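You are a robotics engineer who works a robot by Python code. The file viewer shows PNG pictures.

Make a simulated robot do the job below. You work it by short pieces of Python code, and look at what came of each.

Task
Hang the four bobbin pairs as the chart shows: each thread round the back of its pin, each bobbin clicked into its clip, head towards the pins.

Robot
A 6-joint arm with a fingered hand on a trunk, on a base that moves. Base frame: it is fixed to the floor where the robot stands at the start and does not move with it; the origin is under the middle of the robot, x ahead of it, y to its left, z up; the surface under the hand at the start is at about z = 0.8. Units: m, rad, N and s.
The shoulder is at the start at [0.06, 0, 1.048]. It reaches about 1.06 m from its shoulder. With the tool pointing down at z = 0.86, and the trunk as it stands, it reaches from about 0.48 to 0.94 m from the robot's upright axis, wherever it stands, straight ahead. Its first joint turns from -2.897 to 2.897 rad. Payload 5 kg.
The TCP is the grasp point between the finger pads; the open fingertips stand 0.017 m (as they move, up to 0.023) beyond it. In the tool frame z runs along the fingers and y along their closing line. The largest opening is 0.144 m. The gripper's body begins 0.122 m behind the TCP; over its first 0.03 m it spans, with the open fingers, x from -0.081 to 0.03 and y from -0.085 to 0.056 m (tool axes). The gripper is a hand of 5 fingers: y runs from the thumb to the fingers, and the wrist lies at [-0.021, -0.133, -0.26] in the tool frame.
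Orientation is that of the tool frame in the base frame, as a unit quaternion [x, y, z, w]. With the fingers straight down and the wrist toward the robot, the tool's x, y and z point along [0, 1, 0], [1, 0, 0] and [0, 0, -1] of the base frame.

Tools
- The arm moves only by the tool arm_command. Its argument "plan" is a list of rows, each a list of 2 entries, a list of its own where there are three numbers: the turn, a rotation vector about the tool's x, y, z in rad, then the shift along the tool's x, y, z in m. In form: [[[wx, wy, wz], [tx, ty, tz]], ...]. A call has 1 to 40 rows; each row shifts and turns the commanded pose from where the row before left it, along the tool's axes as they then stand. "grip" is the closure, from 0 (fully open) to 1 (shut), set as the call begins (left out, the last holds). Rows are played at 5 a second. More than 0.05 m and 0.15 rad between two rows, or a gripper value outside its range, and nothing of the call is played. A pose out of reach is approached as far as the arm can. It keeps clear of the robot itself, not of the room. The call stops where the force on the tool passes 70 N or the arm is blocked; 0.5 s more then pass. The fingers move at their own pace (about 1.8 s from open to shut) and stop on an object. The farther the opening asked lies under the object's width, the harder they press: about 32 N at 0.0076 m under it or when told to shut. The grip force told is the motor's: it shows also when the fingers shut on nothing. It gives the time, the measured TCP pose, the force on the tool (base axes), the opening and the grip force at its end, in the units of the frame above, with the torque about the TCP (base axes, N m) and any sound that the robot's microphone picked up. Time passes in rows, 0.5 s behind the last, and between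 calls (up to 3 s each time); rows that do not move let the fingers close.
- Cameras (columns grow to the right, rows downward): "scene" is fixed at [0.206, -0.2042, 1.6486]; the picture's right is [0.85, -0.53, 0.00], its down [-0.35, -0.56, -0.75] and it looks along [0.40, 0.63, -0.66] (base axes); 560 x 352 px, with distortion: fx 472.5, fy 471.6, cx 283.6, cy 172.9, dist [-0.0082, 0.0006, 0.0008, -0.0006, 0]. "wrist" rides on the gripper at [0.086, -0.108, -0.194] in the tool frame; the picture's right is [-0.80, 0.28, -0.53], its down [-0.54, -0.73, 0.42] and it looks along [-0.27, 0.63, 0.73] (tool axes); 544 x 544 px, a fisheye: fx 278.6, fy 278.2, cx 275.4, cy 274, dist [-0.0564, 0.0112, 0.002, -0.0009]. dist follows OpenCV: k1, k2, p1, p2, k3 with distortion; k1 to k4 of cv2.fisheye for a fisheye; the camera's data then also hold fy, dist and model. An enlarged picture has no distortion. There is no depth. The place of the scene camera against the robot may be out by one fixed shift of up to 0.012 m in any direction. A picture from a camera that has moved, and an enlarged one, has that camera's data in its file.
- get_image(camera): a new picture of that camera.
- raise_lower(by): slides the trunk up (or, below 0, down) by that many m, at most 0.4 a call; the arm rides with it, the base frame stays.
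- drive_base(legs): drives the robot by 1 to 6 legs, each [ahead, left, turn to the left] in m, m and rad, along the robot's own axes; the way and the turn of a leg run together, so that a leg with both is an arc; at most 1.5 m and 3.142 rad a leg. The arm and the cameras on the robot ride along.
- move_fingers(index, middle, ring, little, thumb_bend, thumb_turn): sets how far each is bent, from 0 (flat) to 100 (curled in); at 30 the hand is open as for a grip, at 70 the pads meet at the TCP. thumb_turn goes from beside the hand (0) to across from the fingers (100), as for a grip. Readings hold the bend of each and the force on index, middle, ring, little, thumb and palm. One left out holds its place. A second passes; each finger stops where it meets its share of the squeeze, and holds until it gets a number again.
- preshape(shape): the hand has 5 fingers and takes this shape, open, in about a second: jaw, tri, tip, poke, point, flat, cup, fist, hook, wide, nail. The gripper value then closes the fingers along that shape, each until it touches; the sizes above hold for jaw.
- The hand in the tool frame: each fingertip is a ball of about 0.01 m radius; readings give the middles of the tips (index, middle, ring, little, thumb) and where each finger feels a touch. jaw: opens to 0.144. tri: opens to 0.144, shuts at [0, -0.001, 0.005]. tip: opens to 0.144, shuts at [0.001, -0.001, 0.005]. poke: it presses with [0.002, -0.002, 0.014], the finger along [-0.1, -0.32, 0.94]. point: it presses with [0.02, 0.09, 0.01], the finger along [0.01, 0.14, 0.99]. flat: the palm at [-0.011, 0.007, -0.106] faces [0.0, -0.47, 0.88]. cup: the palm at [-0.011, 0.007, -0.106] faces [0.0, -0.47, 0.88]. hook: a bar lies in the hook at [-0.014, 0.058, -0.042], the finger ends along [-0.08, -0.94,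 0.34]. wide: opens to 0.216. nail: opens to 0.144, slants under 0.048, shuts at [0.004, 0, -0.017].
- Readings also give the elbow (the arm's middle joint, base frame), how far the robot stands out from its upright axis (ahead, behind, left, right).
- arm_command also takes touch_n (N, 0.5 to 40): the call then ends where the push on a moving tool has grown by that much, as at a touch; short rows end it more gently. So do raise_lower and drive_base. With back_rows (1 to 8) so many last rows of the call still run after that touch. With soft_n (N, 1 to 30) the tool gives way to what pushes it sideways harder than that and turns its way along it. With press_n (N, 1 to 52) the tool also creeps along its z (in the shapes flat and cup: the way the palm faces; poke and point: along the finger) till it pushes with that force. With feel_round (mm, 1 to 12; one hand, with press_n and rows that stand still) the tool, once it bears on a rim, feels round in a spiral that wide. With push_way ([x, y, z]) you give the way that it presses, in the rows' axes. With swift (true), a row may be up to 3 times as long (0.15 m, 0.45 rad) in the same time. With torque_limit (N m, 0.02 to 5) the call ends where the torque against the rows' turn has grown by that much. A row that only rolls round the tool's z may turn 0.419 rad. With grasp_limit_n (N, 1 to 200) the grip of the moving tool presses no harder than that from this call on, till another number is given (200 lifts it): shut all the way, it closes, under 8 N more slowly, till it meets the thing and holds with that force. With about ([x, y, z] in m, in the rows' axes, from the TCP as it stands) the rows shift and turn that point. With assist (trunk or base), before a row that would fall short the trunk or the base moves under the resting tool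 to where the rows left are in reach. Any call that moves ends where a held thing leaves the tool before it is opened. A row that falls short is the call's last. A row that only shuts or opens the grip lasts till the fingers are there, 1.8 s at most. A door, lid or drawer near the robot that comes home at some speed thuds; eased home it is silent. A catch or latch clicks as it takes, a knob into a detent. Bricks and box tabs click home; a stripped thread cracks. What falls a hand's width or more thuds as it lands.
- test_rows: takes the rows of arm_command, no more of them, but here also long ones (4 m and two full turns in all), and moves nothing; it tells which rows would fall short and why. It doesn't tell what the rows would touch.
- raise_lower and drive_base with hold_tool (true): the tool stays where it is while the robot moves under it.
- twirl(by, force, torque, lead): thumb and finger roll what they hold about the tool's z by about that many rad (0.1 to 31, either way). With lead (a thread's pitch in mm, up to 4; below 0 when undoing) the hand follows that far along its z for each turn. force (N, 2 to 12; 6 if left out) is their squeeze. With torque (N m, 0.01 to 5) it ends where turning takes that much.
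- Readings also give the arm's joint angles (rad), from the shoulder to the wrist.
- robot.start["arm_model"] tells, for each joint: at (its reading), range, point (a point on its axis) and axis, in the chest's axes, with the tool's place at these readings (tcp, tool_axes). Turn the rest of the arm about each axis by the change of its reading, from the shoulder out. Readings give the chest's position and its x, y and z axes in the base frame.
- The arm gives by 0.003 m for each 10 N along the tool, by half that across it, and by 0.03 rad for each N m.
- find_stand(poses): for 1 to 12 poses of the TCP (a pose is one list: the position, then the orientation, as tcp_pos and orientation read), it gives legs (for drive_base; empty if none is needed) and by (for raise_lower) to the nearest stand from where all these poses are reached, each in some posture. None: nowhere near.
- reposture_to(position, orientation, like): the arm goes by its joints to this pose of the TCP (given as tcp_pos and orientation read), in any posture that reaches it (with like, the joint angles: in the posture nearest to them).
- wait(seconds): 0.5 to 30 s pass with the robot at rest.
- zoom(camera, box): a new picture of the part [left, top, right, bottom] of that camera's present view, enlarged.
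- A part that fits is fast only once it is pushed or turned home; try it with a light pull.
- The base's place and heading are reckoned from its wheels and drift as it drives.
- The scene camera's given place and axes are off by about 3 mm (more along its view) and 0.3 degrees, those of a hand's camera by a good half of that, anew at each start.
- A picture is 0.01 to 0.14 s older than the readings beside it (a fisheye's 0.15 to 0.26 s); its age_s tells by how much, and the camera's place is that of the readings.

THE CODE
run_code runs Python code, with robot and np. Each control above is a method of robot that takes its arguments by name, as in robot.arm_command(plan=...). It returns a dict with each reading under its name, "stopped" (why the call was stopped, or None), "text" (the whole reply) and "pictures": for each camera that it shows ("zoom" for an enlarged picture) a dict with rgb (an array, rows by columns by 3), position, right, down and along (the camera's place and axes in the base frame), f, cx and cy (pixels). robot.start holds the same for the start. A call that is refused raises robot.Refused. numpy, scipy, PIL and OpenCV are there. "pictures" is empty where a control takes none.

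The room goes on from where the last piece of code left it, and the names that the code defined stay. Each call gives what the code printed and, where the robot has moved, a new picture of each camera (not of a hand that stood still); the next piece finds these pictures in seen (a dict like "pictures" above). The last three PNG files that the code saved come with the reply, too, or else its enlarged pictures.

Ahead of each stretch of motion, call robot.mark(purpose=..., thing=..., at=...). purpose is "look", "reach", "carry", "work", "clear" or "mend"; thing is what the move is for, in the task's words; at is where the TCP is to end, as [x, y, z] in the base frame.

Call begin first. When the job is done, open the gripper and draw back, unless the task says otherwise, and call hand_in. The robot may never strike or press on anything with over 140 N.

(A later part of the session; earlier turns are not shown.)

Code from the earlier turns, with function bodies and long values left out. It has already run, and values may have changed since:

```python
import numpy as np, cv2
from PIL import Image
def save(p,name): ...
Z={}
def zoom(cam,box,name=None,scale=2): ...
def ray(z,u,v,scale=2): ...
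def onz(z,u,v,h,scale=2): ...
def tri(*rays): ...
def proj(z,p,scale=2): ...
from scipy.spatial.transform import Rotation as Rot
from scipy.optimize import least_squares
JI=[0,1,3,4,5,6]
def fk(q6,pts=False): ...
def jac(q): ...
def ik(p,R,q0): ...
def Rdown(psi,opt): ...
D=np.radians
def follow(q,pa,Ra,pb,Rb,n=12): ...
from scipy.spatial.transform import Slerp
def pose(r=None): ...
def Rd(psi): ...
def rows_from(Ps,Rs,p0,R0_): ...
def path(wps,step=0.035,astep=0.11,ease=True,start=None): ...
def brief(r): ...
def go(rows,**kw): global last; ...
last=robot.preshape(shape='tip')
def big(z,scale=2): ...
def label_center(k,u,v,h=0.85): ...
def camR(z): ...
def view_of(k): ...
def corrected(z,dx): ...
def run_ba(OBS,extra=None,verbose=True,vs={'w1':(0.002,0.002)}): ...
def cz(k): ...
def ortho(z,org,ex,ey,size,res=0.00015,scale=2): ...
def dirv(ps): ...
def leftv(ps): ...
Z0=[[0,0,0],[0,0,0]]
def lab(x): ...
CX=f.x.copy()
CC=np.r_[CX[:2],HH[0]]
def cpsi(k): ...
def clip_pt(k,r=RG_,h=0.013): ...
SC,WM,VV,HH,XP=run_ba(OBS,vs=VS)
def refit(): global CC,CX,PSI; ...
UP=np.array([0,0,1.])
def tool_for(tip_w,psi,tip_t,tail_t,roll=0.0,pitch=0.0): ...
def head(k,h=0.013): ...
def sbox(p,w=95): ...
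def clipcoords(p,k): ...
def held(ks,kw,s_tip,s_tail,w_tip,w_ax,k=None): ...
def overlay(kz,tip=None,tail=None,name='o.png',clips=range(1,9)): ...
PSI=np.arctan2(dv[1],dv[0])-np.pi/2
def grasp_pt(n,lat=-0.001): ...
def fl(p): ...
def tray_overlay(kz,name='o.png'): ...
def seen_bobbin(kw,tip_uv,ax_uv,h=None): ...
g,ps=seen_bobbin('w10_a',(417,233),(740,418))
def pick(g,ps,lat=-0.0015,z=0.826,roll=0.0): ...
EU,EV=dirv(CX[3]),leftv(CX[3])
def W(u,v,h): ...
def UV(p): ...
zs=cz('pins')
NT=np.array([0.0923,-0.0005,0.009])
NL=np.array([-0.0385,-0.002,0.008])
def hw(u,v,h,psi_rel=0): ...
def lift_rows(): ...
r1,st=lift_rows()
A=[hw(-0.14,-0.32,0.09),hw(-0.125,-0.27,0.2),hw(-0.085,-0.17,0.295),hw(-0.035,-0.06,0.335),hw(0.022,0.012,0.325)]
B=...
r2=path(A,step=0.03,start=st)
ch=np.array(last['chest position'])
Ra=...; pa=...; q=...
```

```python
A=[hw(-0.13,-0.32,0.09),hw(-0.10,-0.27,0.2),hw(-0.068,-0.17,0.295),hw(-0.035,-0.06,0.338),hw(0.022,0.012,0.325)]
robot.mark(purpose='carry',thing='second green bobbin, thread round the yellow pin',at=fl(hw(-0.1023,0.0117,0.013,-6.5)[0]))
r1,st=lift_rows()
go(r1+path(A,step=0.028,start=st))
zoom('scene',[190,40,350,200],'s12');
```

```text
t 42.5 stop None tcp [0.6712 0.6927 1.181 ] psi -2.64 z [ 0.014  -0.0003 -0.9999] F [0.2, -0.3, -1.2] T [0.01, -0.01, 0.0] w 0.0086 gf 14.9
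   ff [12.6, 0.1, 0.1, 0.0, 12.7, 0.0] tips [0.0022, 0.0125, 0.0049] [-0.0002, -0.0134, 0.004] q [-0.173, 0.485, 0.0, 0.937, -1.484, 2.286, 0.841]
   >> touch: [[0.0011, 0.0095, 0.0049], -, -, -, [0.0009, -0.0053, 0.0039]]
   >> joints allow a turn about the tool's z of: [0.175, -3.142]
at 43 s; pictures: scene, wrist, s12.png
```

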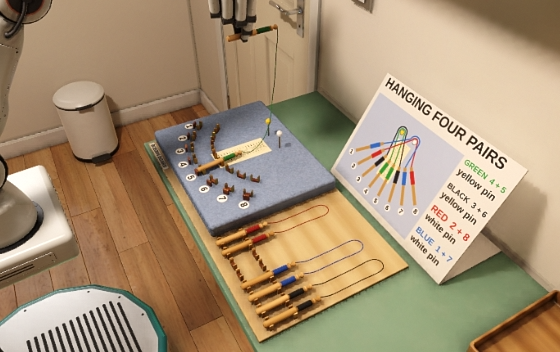

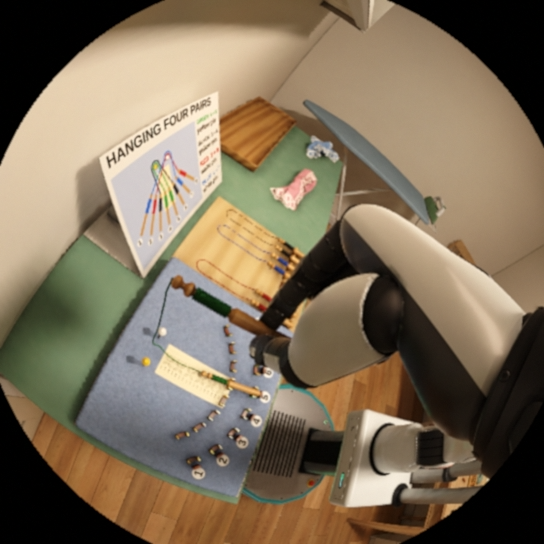

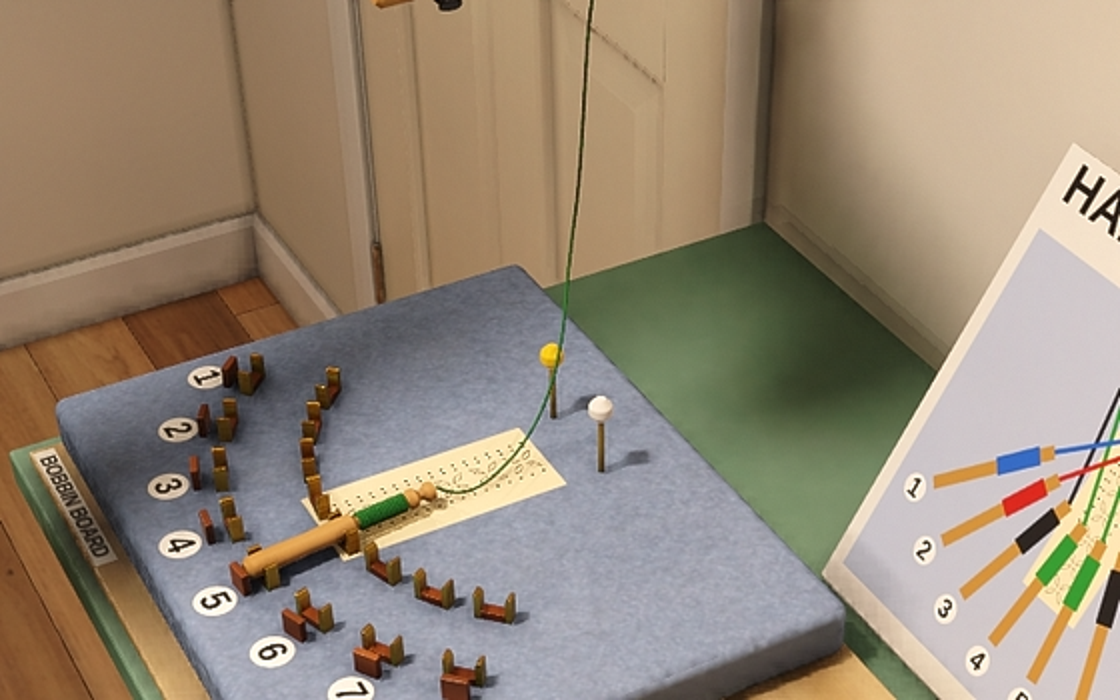

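```python
zoom('wrist',[150,240,310,400],'w12_a')
zoom('wrist',[125,300,225,400],'w12_b');
```

```text
at 43 s; pictures: w12_a.png, w12_b.png
```

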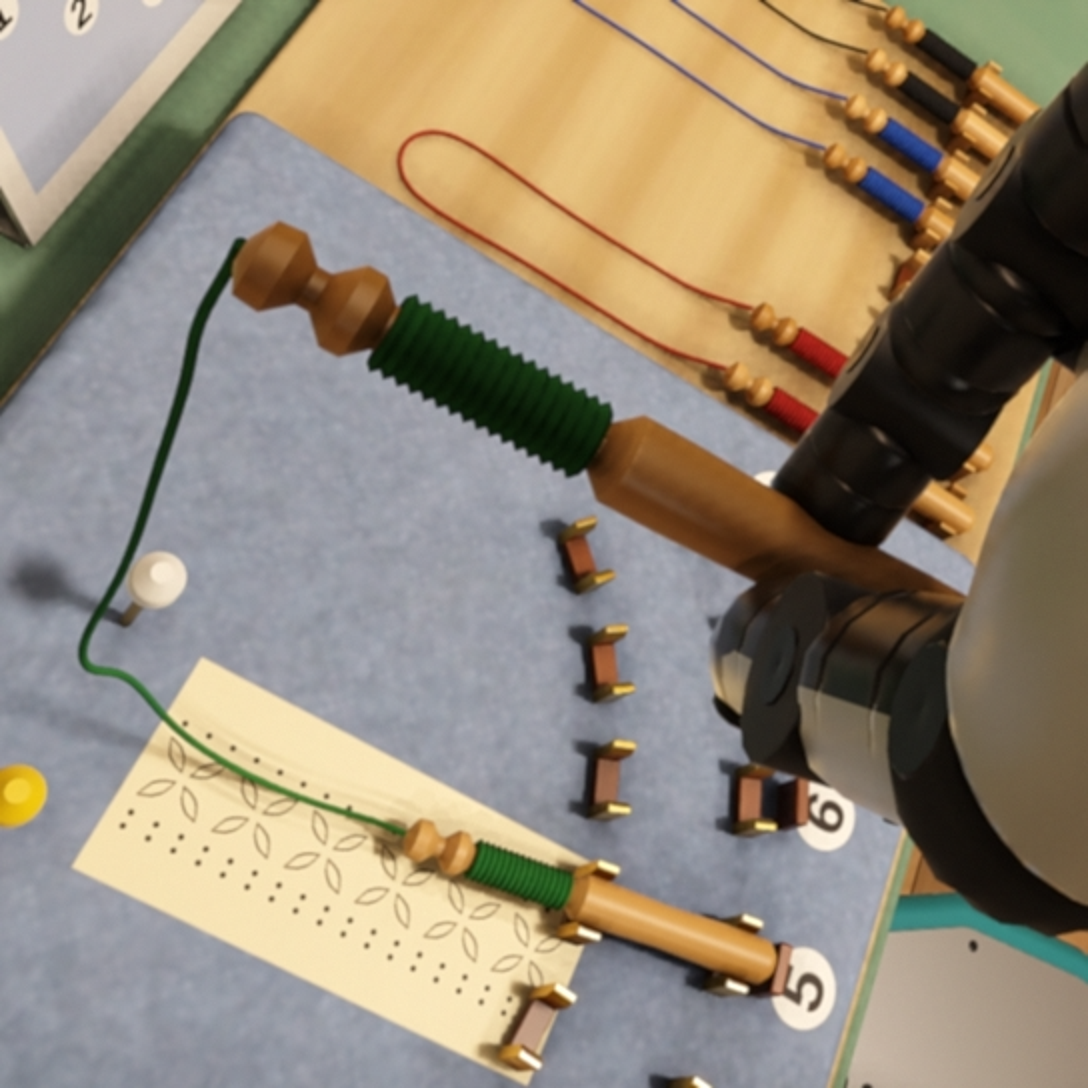

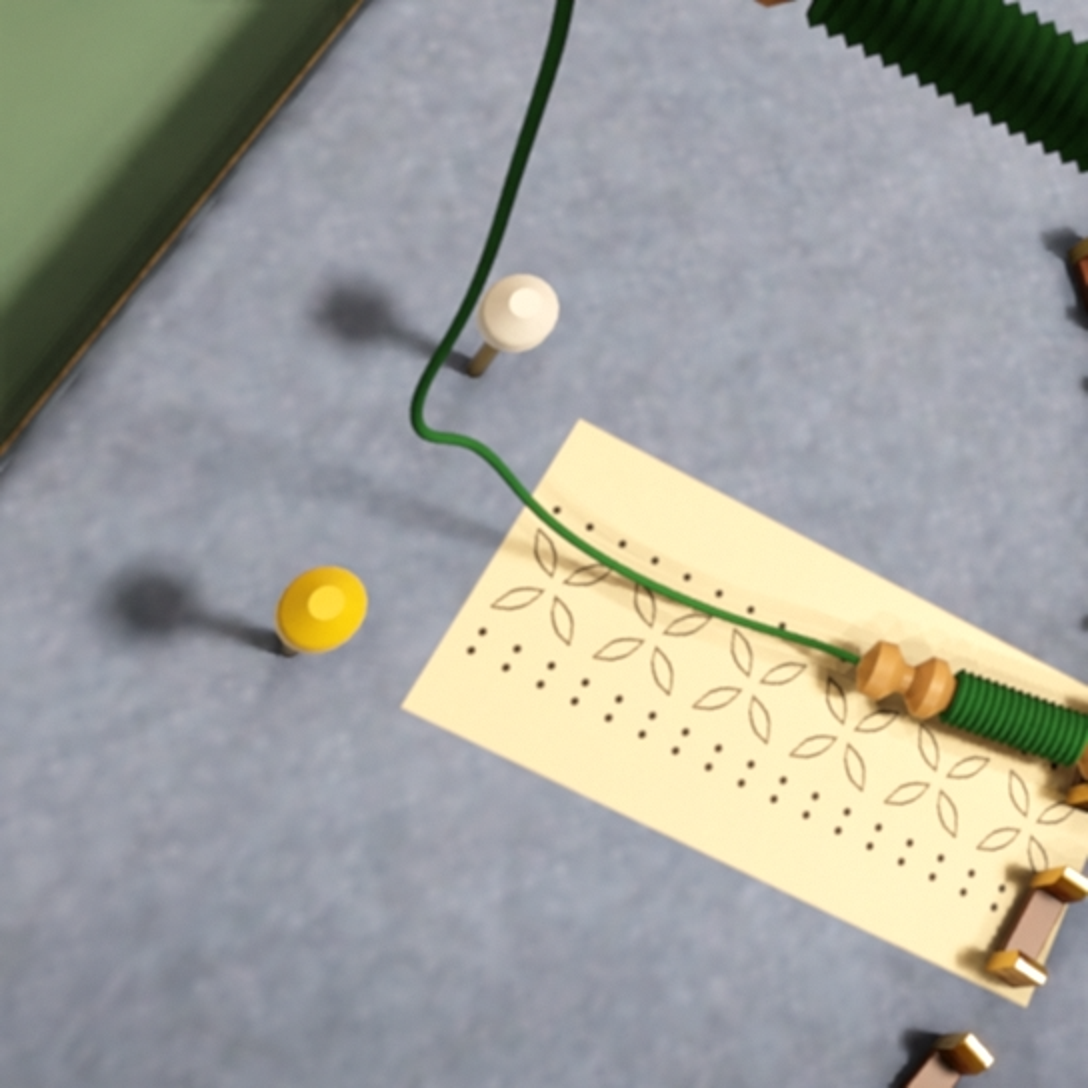

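```python
zoom('scene',[205,0,295,56],'s12b');
```

```text
at 43 s; pictures: s12b.png
```

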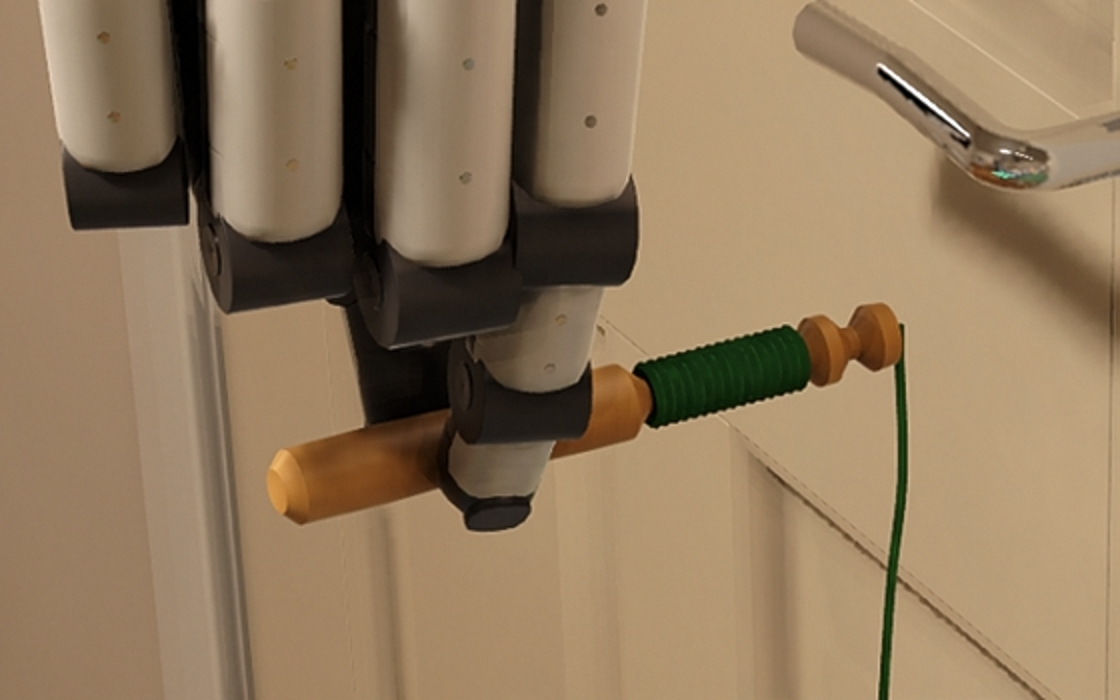

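```python
t,tl,tip_t,tail_t=held('s12b','w12_a',(901,327),(278,489),(240,243),(690,503))
print('at pinch',tail_t+(tip_t-tail_t)*(0-tail_t[0])/(tip_t[0]-tail_t[0]))
```

```text
tip [0.7628 0.689  1.1737] err 0.0006 tail [0.6337 0.6935 1.1726] len 0.1292 
 tool: tip [ 0.0916 -0.0005  0.0086] tail [-0.0376  0.001   0.0079]
at pinch [0.     0.0005 0.0081]
at 43 s; pictures: none, as the robot has not moved
```

```python
B=[hw(0.045,0.018,0.27),hw(0.06,0.035,0.232),hw(0.052,0.075,0.195),hw(0.005,0.10,0.155),hw(-0.05,0.085,0.102,-3),hw(-0.09,0.04,0.06,-6),tool_for(head(4,0.036),cpsi(4),tip_t,tail_t)]
rows=path(B,step=0.02); print(len(rows))
go(rows)
zoom('scene',sbox(CC-0.165*dirv(cpsi(4))+0.025*UP),'s13')
zoom('wrist',[150,240,310,400],'w13_a')
zoom('wrist',[10,170,230,390],'w13_b');
```

```text
23
t 47.5 stop None tcp [0.5515 0.7133 0.8914] psi -10.33 z [ 0.0043  0.0036 -1.    ] F [0.0, -0.1, -0.6] T [-0.01, 0.01, -0.01] w 0.0092 gf 14.9
   ff [12.7, 0.1, 0.0, 0.0, 12.8, 0.0] tips [0.0029, 0.013, 0.0054] [0.001, -0.0126, 0.003] q [-0.25, 0.344, 0.0, 1.873, -1.049, 1.527, 1.847]
   >> touch: [[0.0015, 0.0097, 0.0052], -, -, -, [0.0007, -0.0056, 0.0038]]
   >> joints allow a turn about the tool's z of: [2.094, -1.396]
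at 48 s; pictures: scene, wrist, s13.png, w13_a.png, w13_b.png
```

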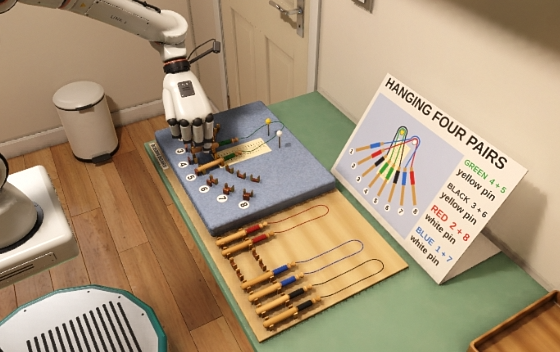

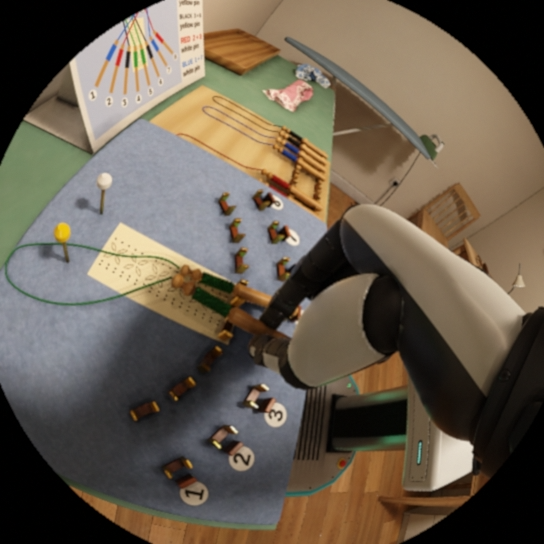

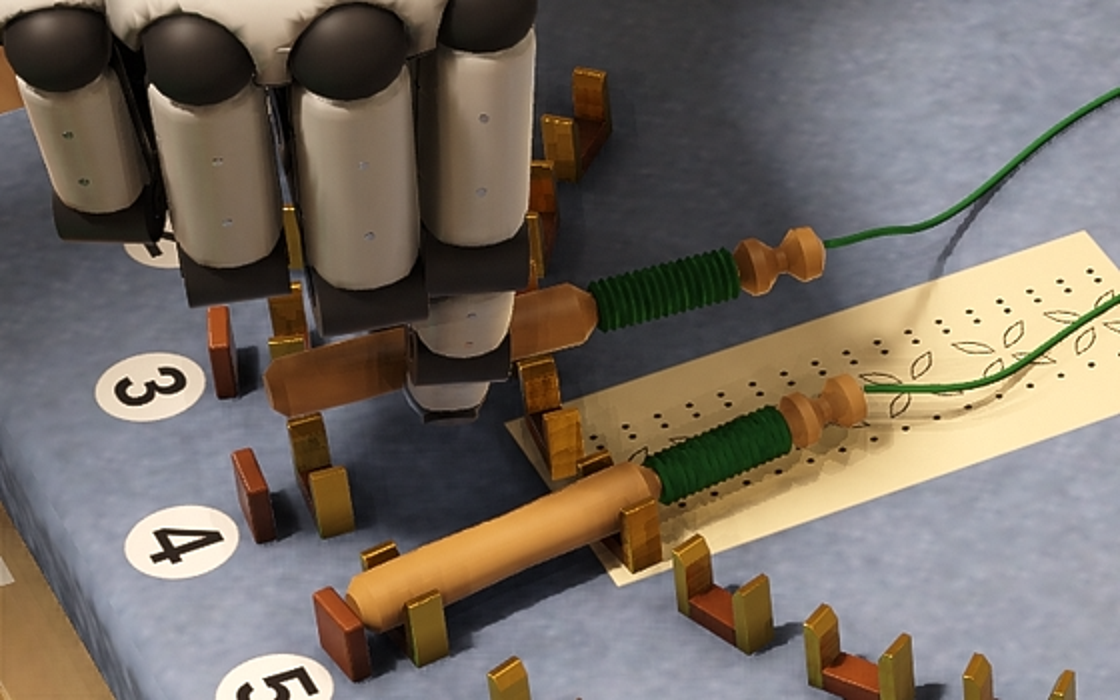

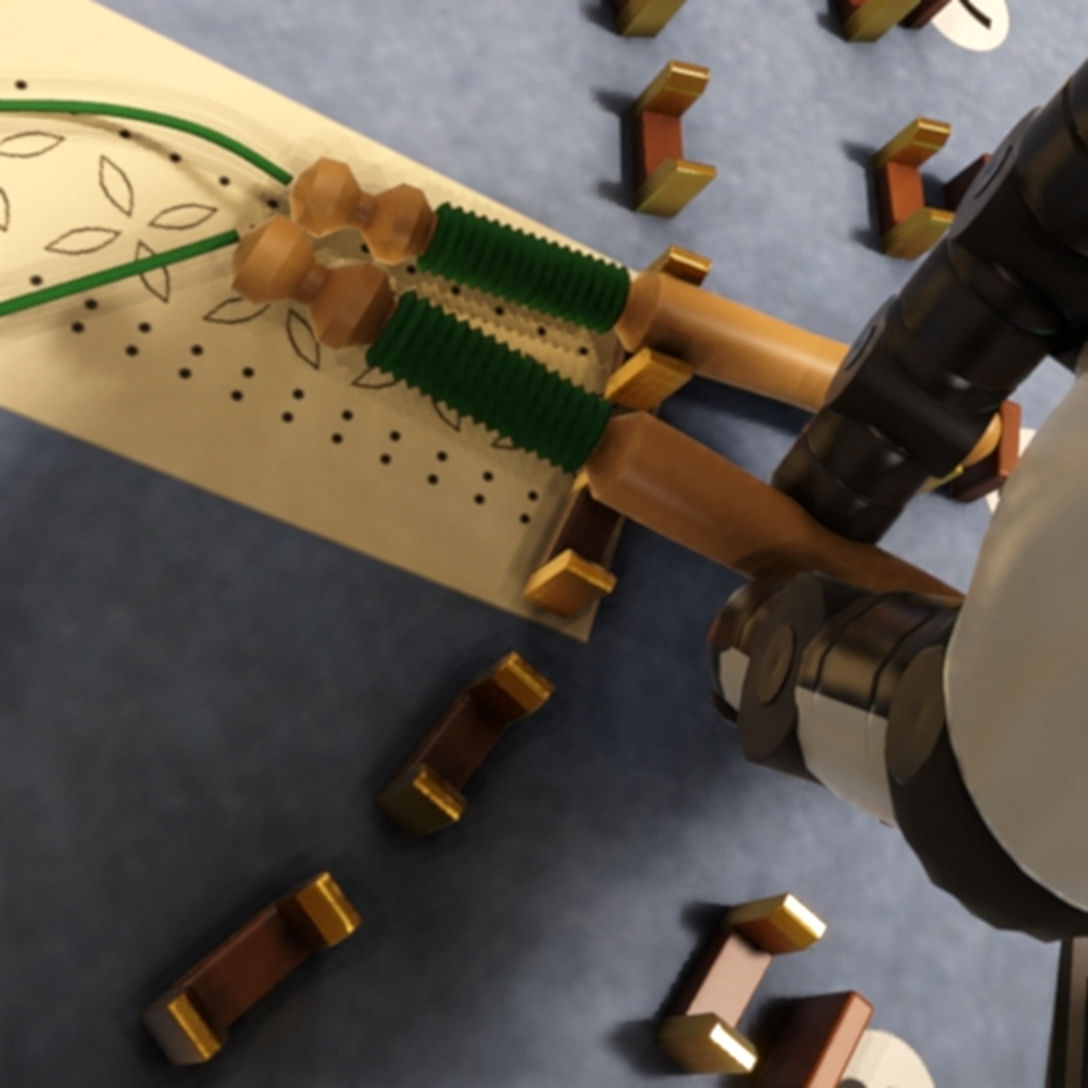

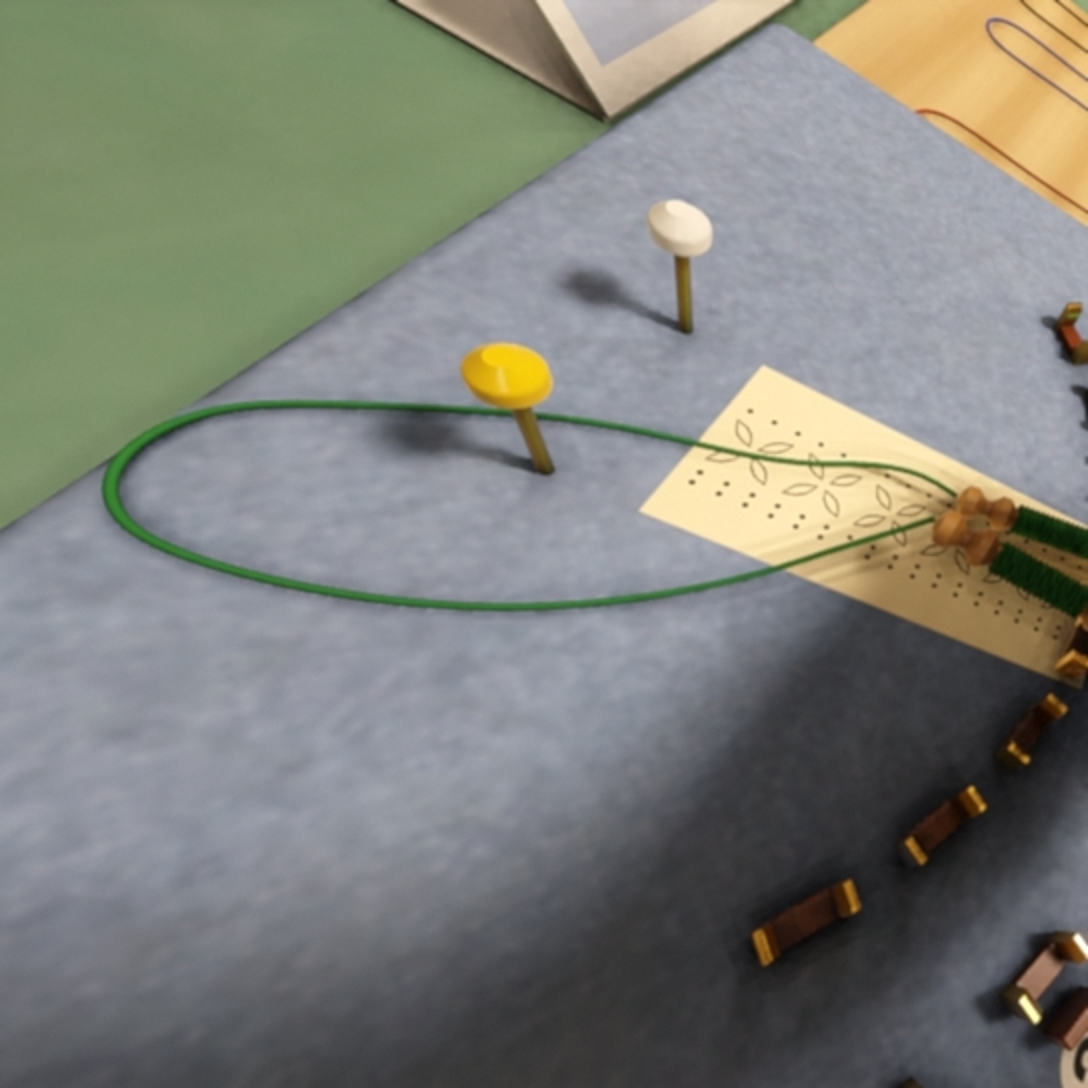

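```python
t,tl,tip_t,tail_t=held('s13','w13_a',(826,244),(269,383),(235,236),(690,498),4)
overlay('w13_a',t,tl,'o1.png'); overlay('s13',t,tl,'o2.png')
zoom('scene',[205,100,315,175],'s13b')
print([UV(onz(cz('w13_b'),u,v,HH[0]+0.001)) for u,v in [(108,490),(240,407),(550,417),(300,585),(550,605)]])
```

```text
tip [0.6442 0.6984 0.8837] err 0.0003 tail [0.5153 0.7196 0.884 ] len 0.1306 
 tool: tip [ 0.0938 -0.0019  0.0081] tail [-0.0367  0.0003  0.0073]
 clip (r,lat,h): tip [0.1004 0.0015 0.0371] tail [0.231  0.0005 0.0374]
[array([0.0576, 0.0736, 0.001 ]), array([0.0565, 0.0461, 0.001 ]), array([0.009 , 0.0164, 0.001 ]), array([0.0191, 0.08  , 0.001 ]), array([-0.0233,  0.0659,  0.001 ])]
at 48 s; pictures: o1.png, o2.png, s13b.png
```

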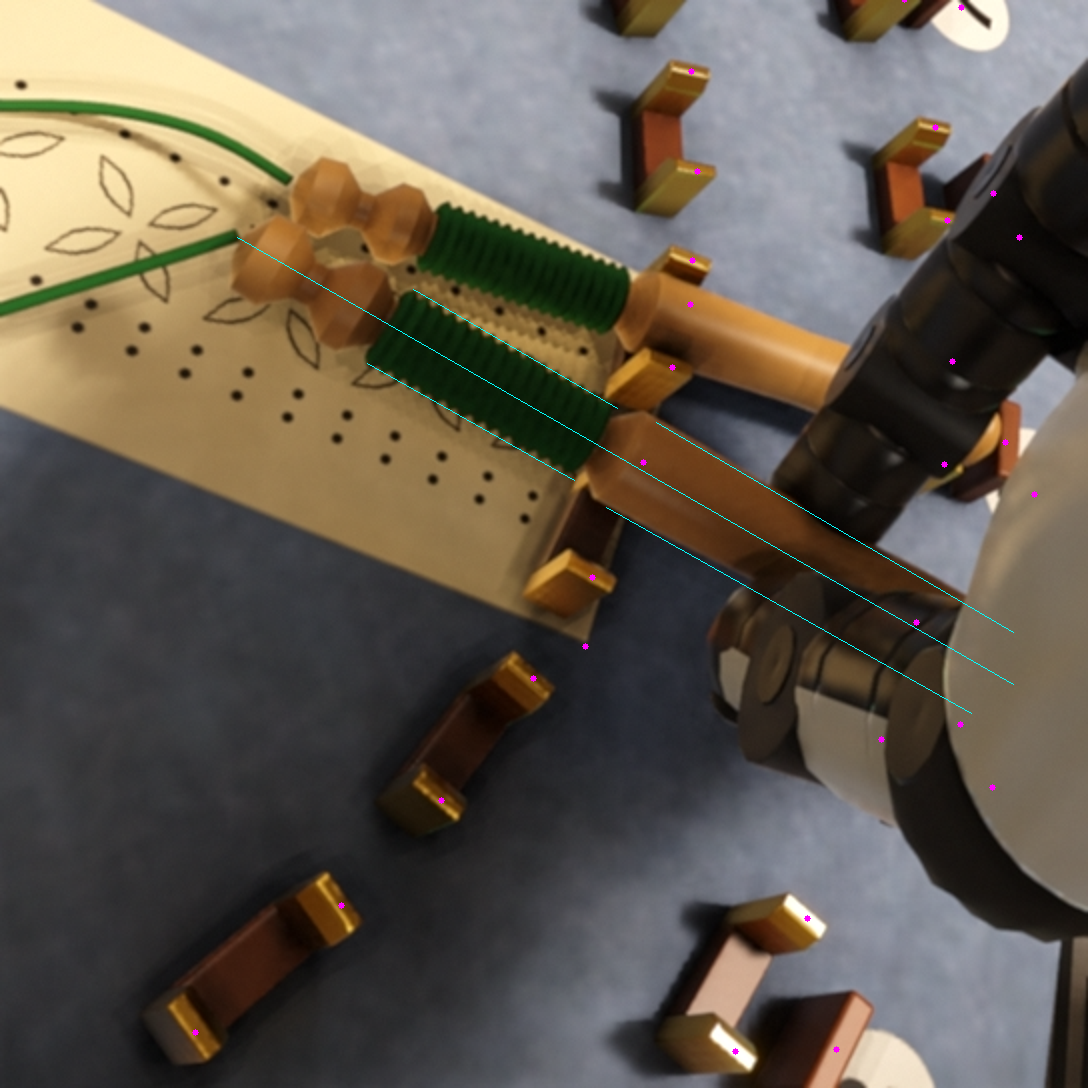

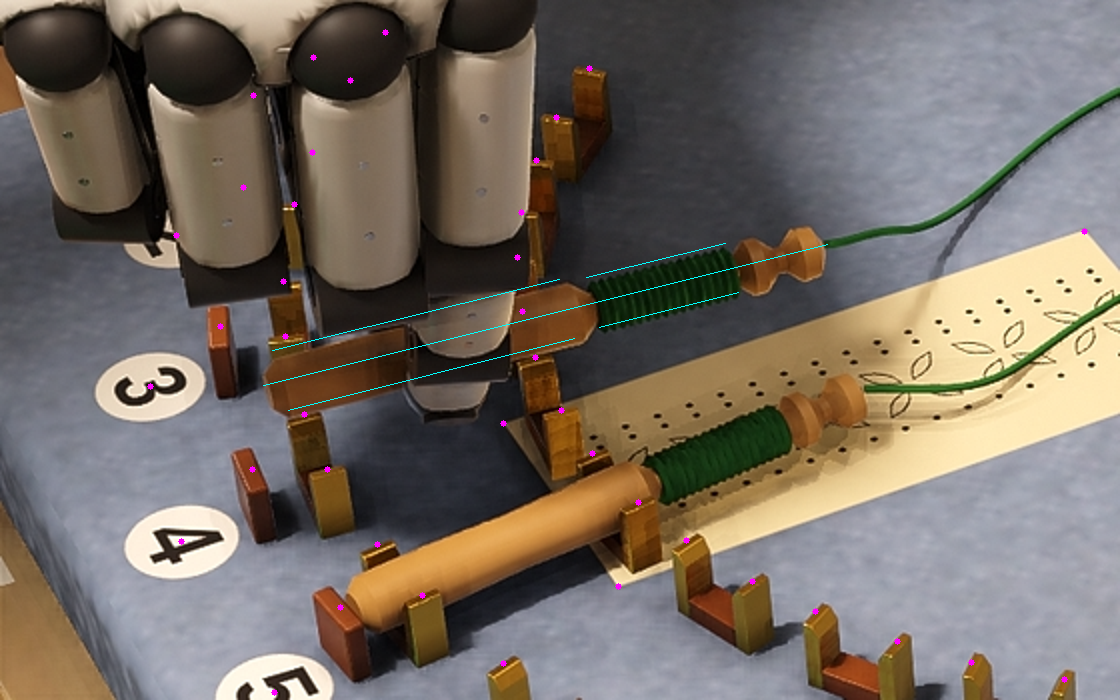

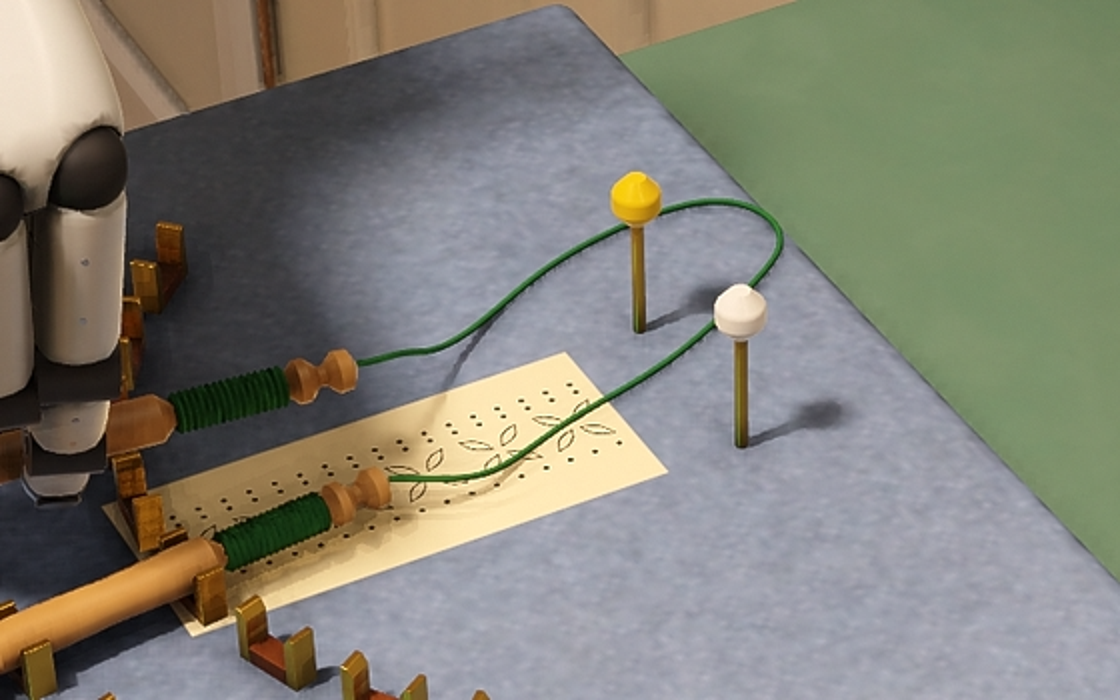

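```python
RT=0.1025
def seat(k,tip_t,tail_t,press=0.0100):
    pA,RA=tool_for(head(k,0.028),cpsi(k),tip_t,tail_t)
    pB,RB=tool_for(head(k,press),cpsi(k),tip_t,tail_t)
    rows=path([(pA,RA)],step=0.005,astep=0.03,ease=False)+path([(pB,RB)],step=0.003,ease=False,start=(pA,RA))
    return go(rows,touch_n=13)
robot.mark(purpose='work',thing='second green bobbin into clip 4',at=fl(tool_for(head(4),cpsi(4),tip_t,tail_t)[0]))
seat(4,tip_t,tail_t)
zoom('scene',sbox(CC-0.165*dirv(cpsi(4))+0.02*UP),'s14')
zoom('wrist',[150,240,310,400],'w14_a');
```

```text
t 49.6 stop None tcp [0.5504 0.7148 0.8682] psi -10.78 z [ 0.0016 -0.0042 -1.    ] F [-1.1, 2.8, 7.8] T [0.0, 0.01, 0.01] w 0.0105 gf 15.3
   ff [12.1, 0.1, 0.1, 0.1, 15.5, 0.0] tips [0.002, 0.0115, 0.0051] [0.0007, -0.0138, 0.0028] q [-0.255, 0.38, 0.0, 1.888, -1.044, 1.489, 1.901]
   >> touch: [[0.0019, 0.008, 0.0053], -, -, -, [0.0012, -0.0059, 0.0038]]
   >> joints allow a turn about the tool's z of: [2.094, -1.571]
   >> heard: snap
at 50 s; pictures: scene, wrist, s14.png, w14_a.png
```

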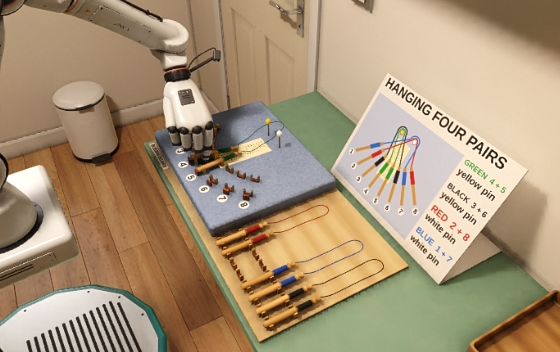

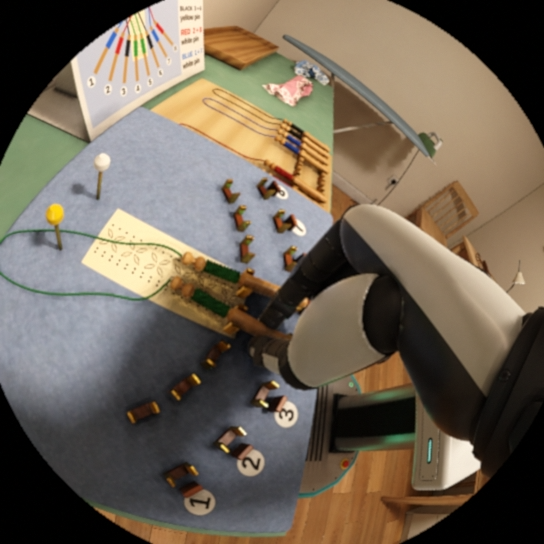

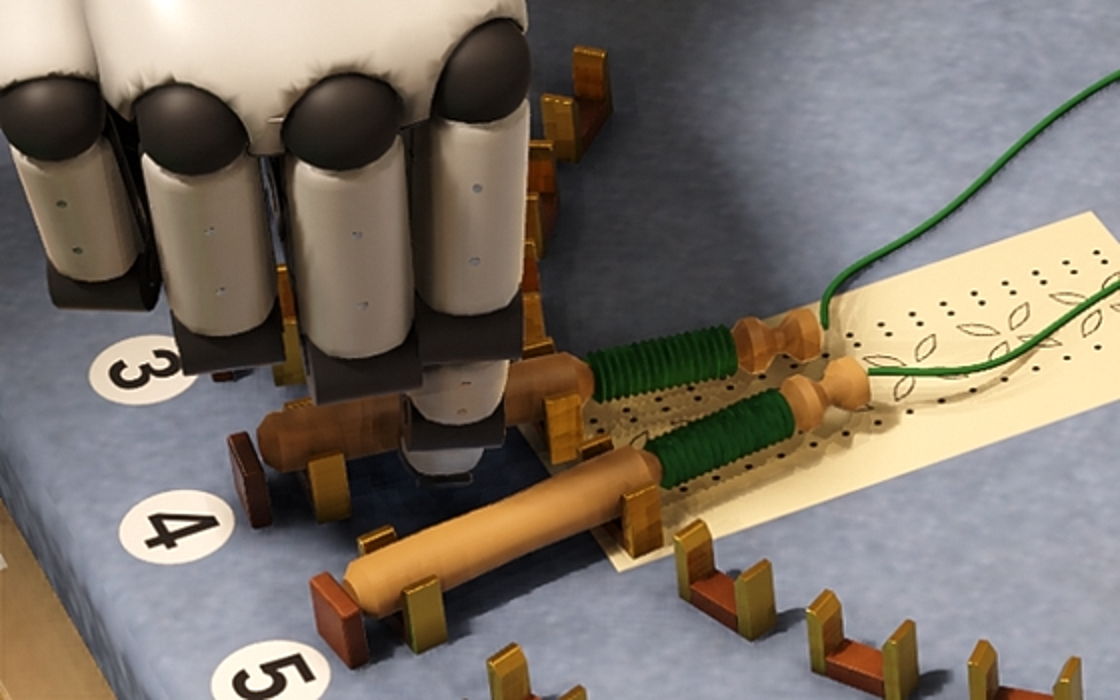

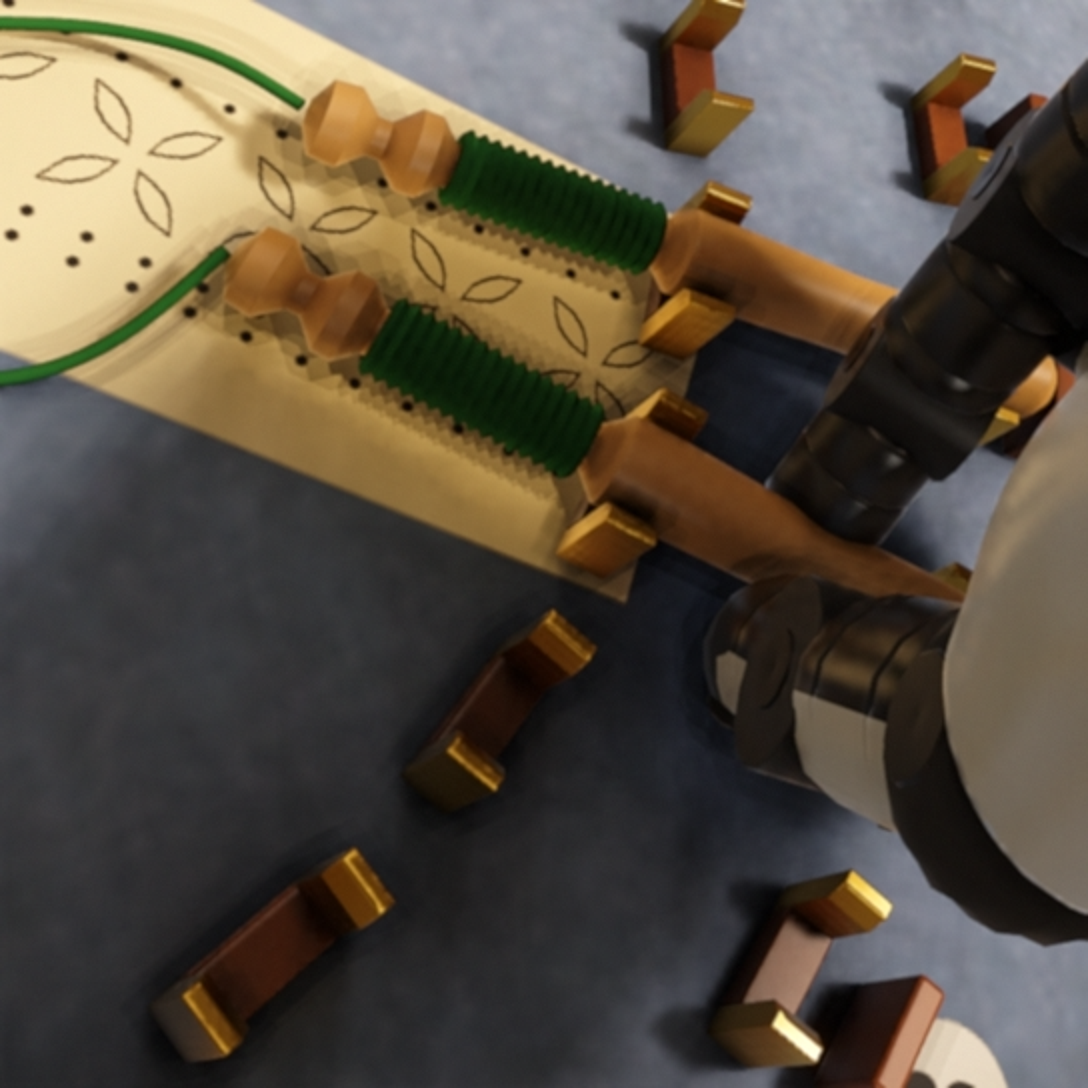

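```python
def release(thing,grip=0.875,up=0.04):
    p,R=pose()
    robot.mark(purpose='clear',thing=thing,at=fl(p+up*UP))
    Ps=[p+h*UP for h in (0.001,0.001,0.001,0.006,0.018,up)]
    return go(rows_from(Ps,[R]*len(Ps),p,R),grip=grip)
def to_tray(n,thing,grip=0.912,lat=-0.0005,name=None,box=[130,240,300,440]):
    g=grasp_pt(n,lat); p,R=pose()
    robot.mark(purpose='reach',thing=thing,at=fl([g[0],g[1],0.827]))
    mid=(p+g)/2; mid[2]=0.93
    side=np.sign(p[1]-g[1])
    wps=[(mid,Slerp([0,1],Rot.from_matrix(np.array([R,Rd(PSI)])))(0.6).as_matrix())] if abs(p[1]-g[1])>0.15 else []
    go(path(wps+[([g[0]+0.002,g[1]+0.02*side,0.895 if wps else 0.875],Rd(PSI)),([g[0],g[1],0.853],Rd(PSI))],step=0.04),grip=grip)
    zoom('wrist',box,name); tray_overlay(name,name+'.png')
r=release('second green bobbin in clip 4')
if 'pop' not in r['text']:
    to_tray('black1','left black bobbin',name='w15_a')
    zoom('scene',[175,105,315,192],'s15')
```

```text
t 51.4 stop None tcp [0.5488 0.7155 0.9046] psi -10.78 z [ 0.0016 -0.0042 -1.    ] F [0.0, -0.1, 0.4] T [0.01, -0.03, 0.02] w 0.0202 gf 0.1
   ff [0.0, 0.1, 0.0, 0.0, 0.0, 0.1] tips [0.0009, 0.0193, 0.0053] [-0.0009, -0.0198, 0.0042] q [-0.253, 0.325, 0.0, 1.864, -1.065, 1.574, 1.82]
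   >> joints allow a turn about the tool's z of: [2.094, -1.396]
t 55.5 stop None tcp [0.4774 0.2518 0.8527] psi -3.44 z [ 0.0022  0.0059 -1.    ] F [0.3, -0.3, -0.2] T [-0.01, 0.01, 0.01] w 0.0132 gf 0.0
   ff [0.1, 0.0, 0.0, 0.1, 0.1, 0.0] tips [0.0007, 0.0155, 0.0052] [-0.0004, -0.0183, 0.0042] q [0.7, 0.433, 0.0, 1.848, -1.108, 0.763, 1.426]
   >> joints allow a turn about the tool's z of: [3.142, -0.524]
at 56 s; pictures: scene, wrist, w15_a.png, s15.png
```

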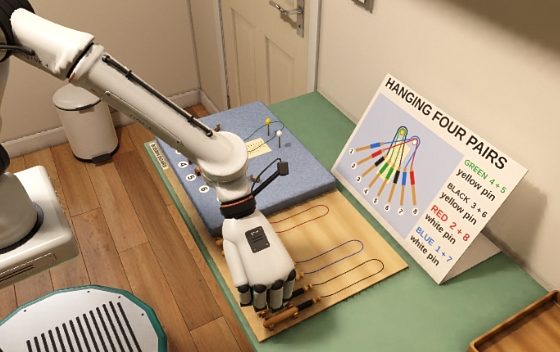

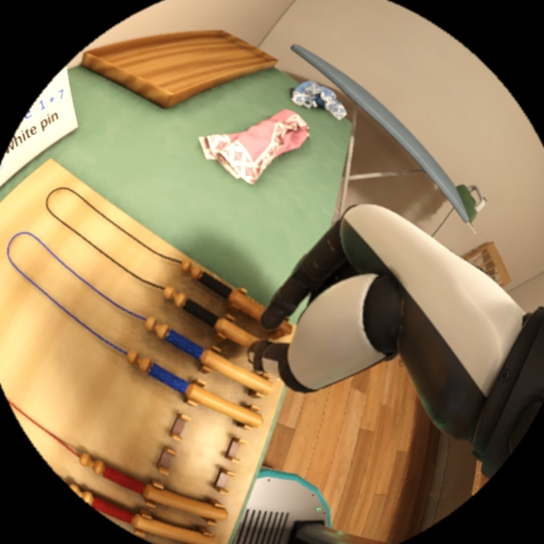

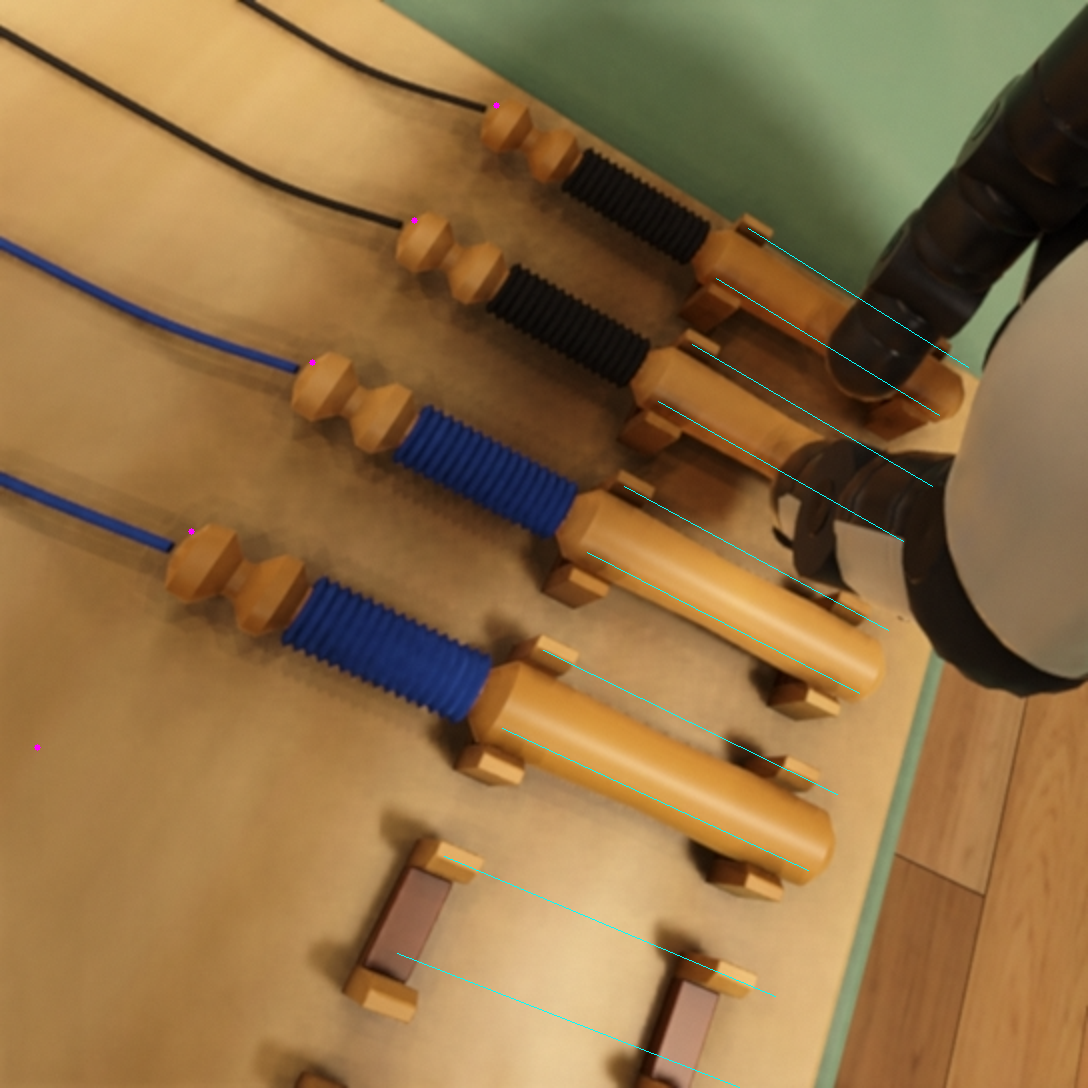

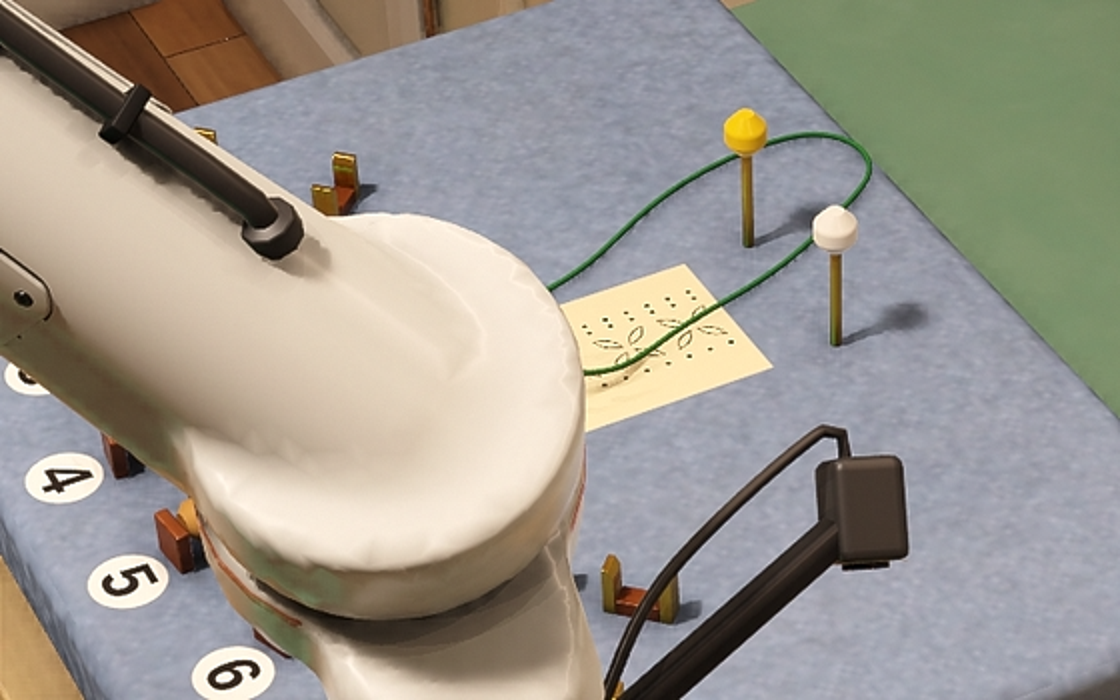

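```python
def register(kw,pts,sp=0.0015,sr=0.005):
    """pts: [(world point,(u,v))]; returns the true tool pose in my model's frame"""
    z0=Z[kw]
    def res(d):
        z=corrected(z0,WM+d); o=[]
        for p,uv in pts: o+=list((proj(z,p)-uv)*((p-z['position'])@z['along'])/(2*z['f'])/0.0004)
        return np.r_[o,d[:3]/sp,d[3:]/sr]
    f=least_squares(res,np.zeros(6),x_scale=0.001); VV[view_of(kw)]=f.x
    print('view corr',f.x,'res',np.round(f.fun[:-6],1))
    za,zb=corrected(z0,WM),corrected(z0,WM+f.x); Ra,Rb=camR(za),camR(zb)
    # map model frame -> robot's reading frame
    return lambda p: za['position']+Ra@Rb.T@(np.asarray(p)-zb['position'])
M=register('w15_a',[(XP['t_black2'],(485,109)),(XP['t_black1'],(400,225)),(XP['t_blue2'],(296,369)),(XP['t_blue1'],(171,547)),(XP['t_blue1']-0.131*dirv(PSI),(820,860)),(XP['t_blue2']-0.131*dirv(PSI),(873,680))])
tray_overlay('w15_a')
g0=grasp_pt('black1',0); print(g0,M(g0),M(XP['t_black1'])); p,R=pose(); print(R.T@(M(g0)-p))
```

```text
view corr [ 0.0006 -0.0012  0.0026  0.0031  0.0033 -0.0075] res [-0.   0.8  0.1  0.9 -0.5  0.9 -0.9 -1.9  0.9 -2.2  0.6  1.3]
[0.4784 0.2527 0.8202] [0.4799 0.2562 0.8205] [0.5722 0.2503 0.8211]
[ 0.0022 -0.0044  0.0322]
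at 56 s; pictures: o.png
```

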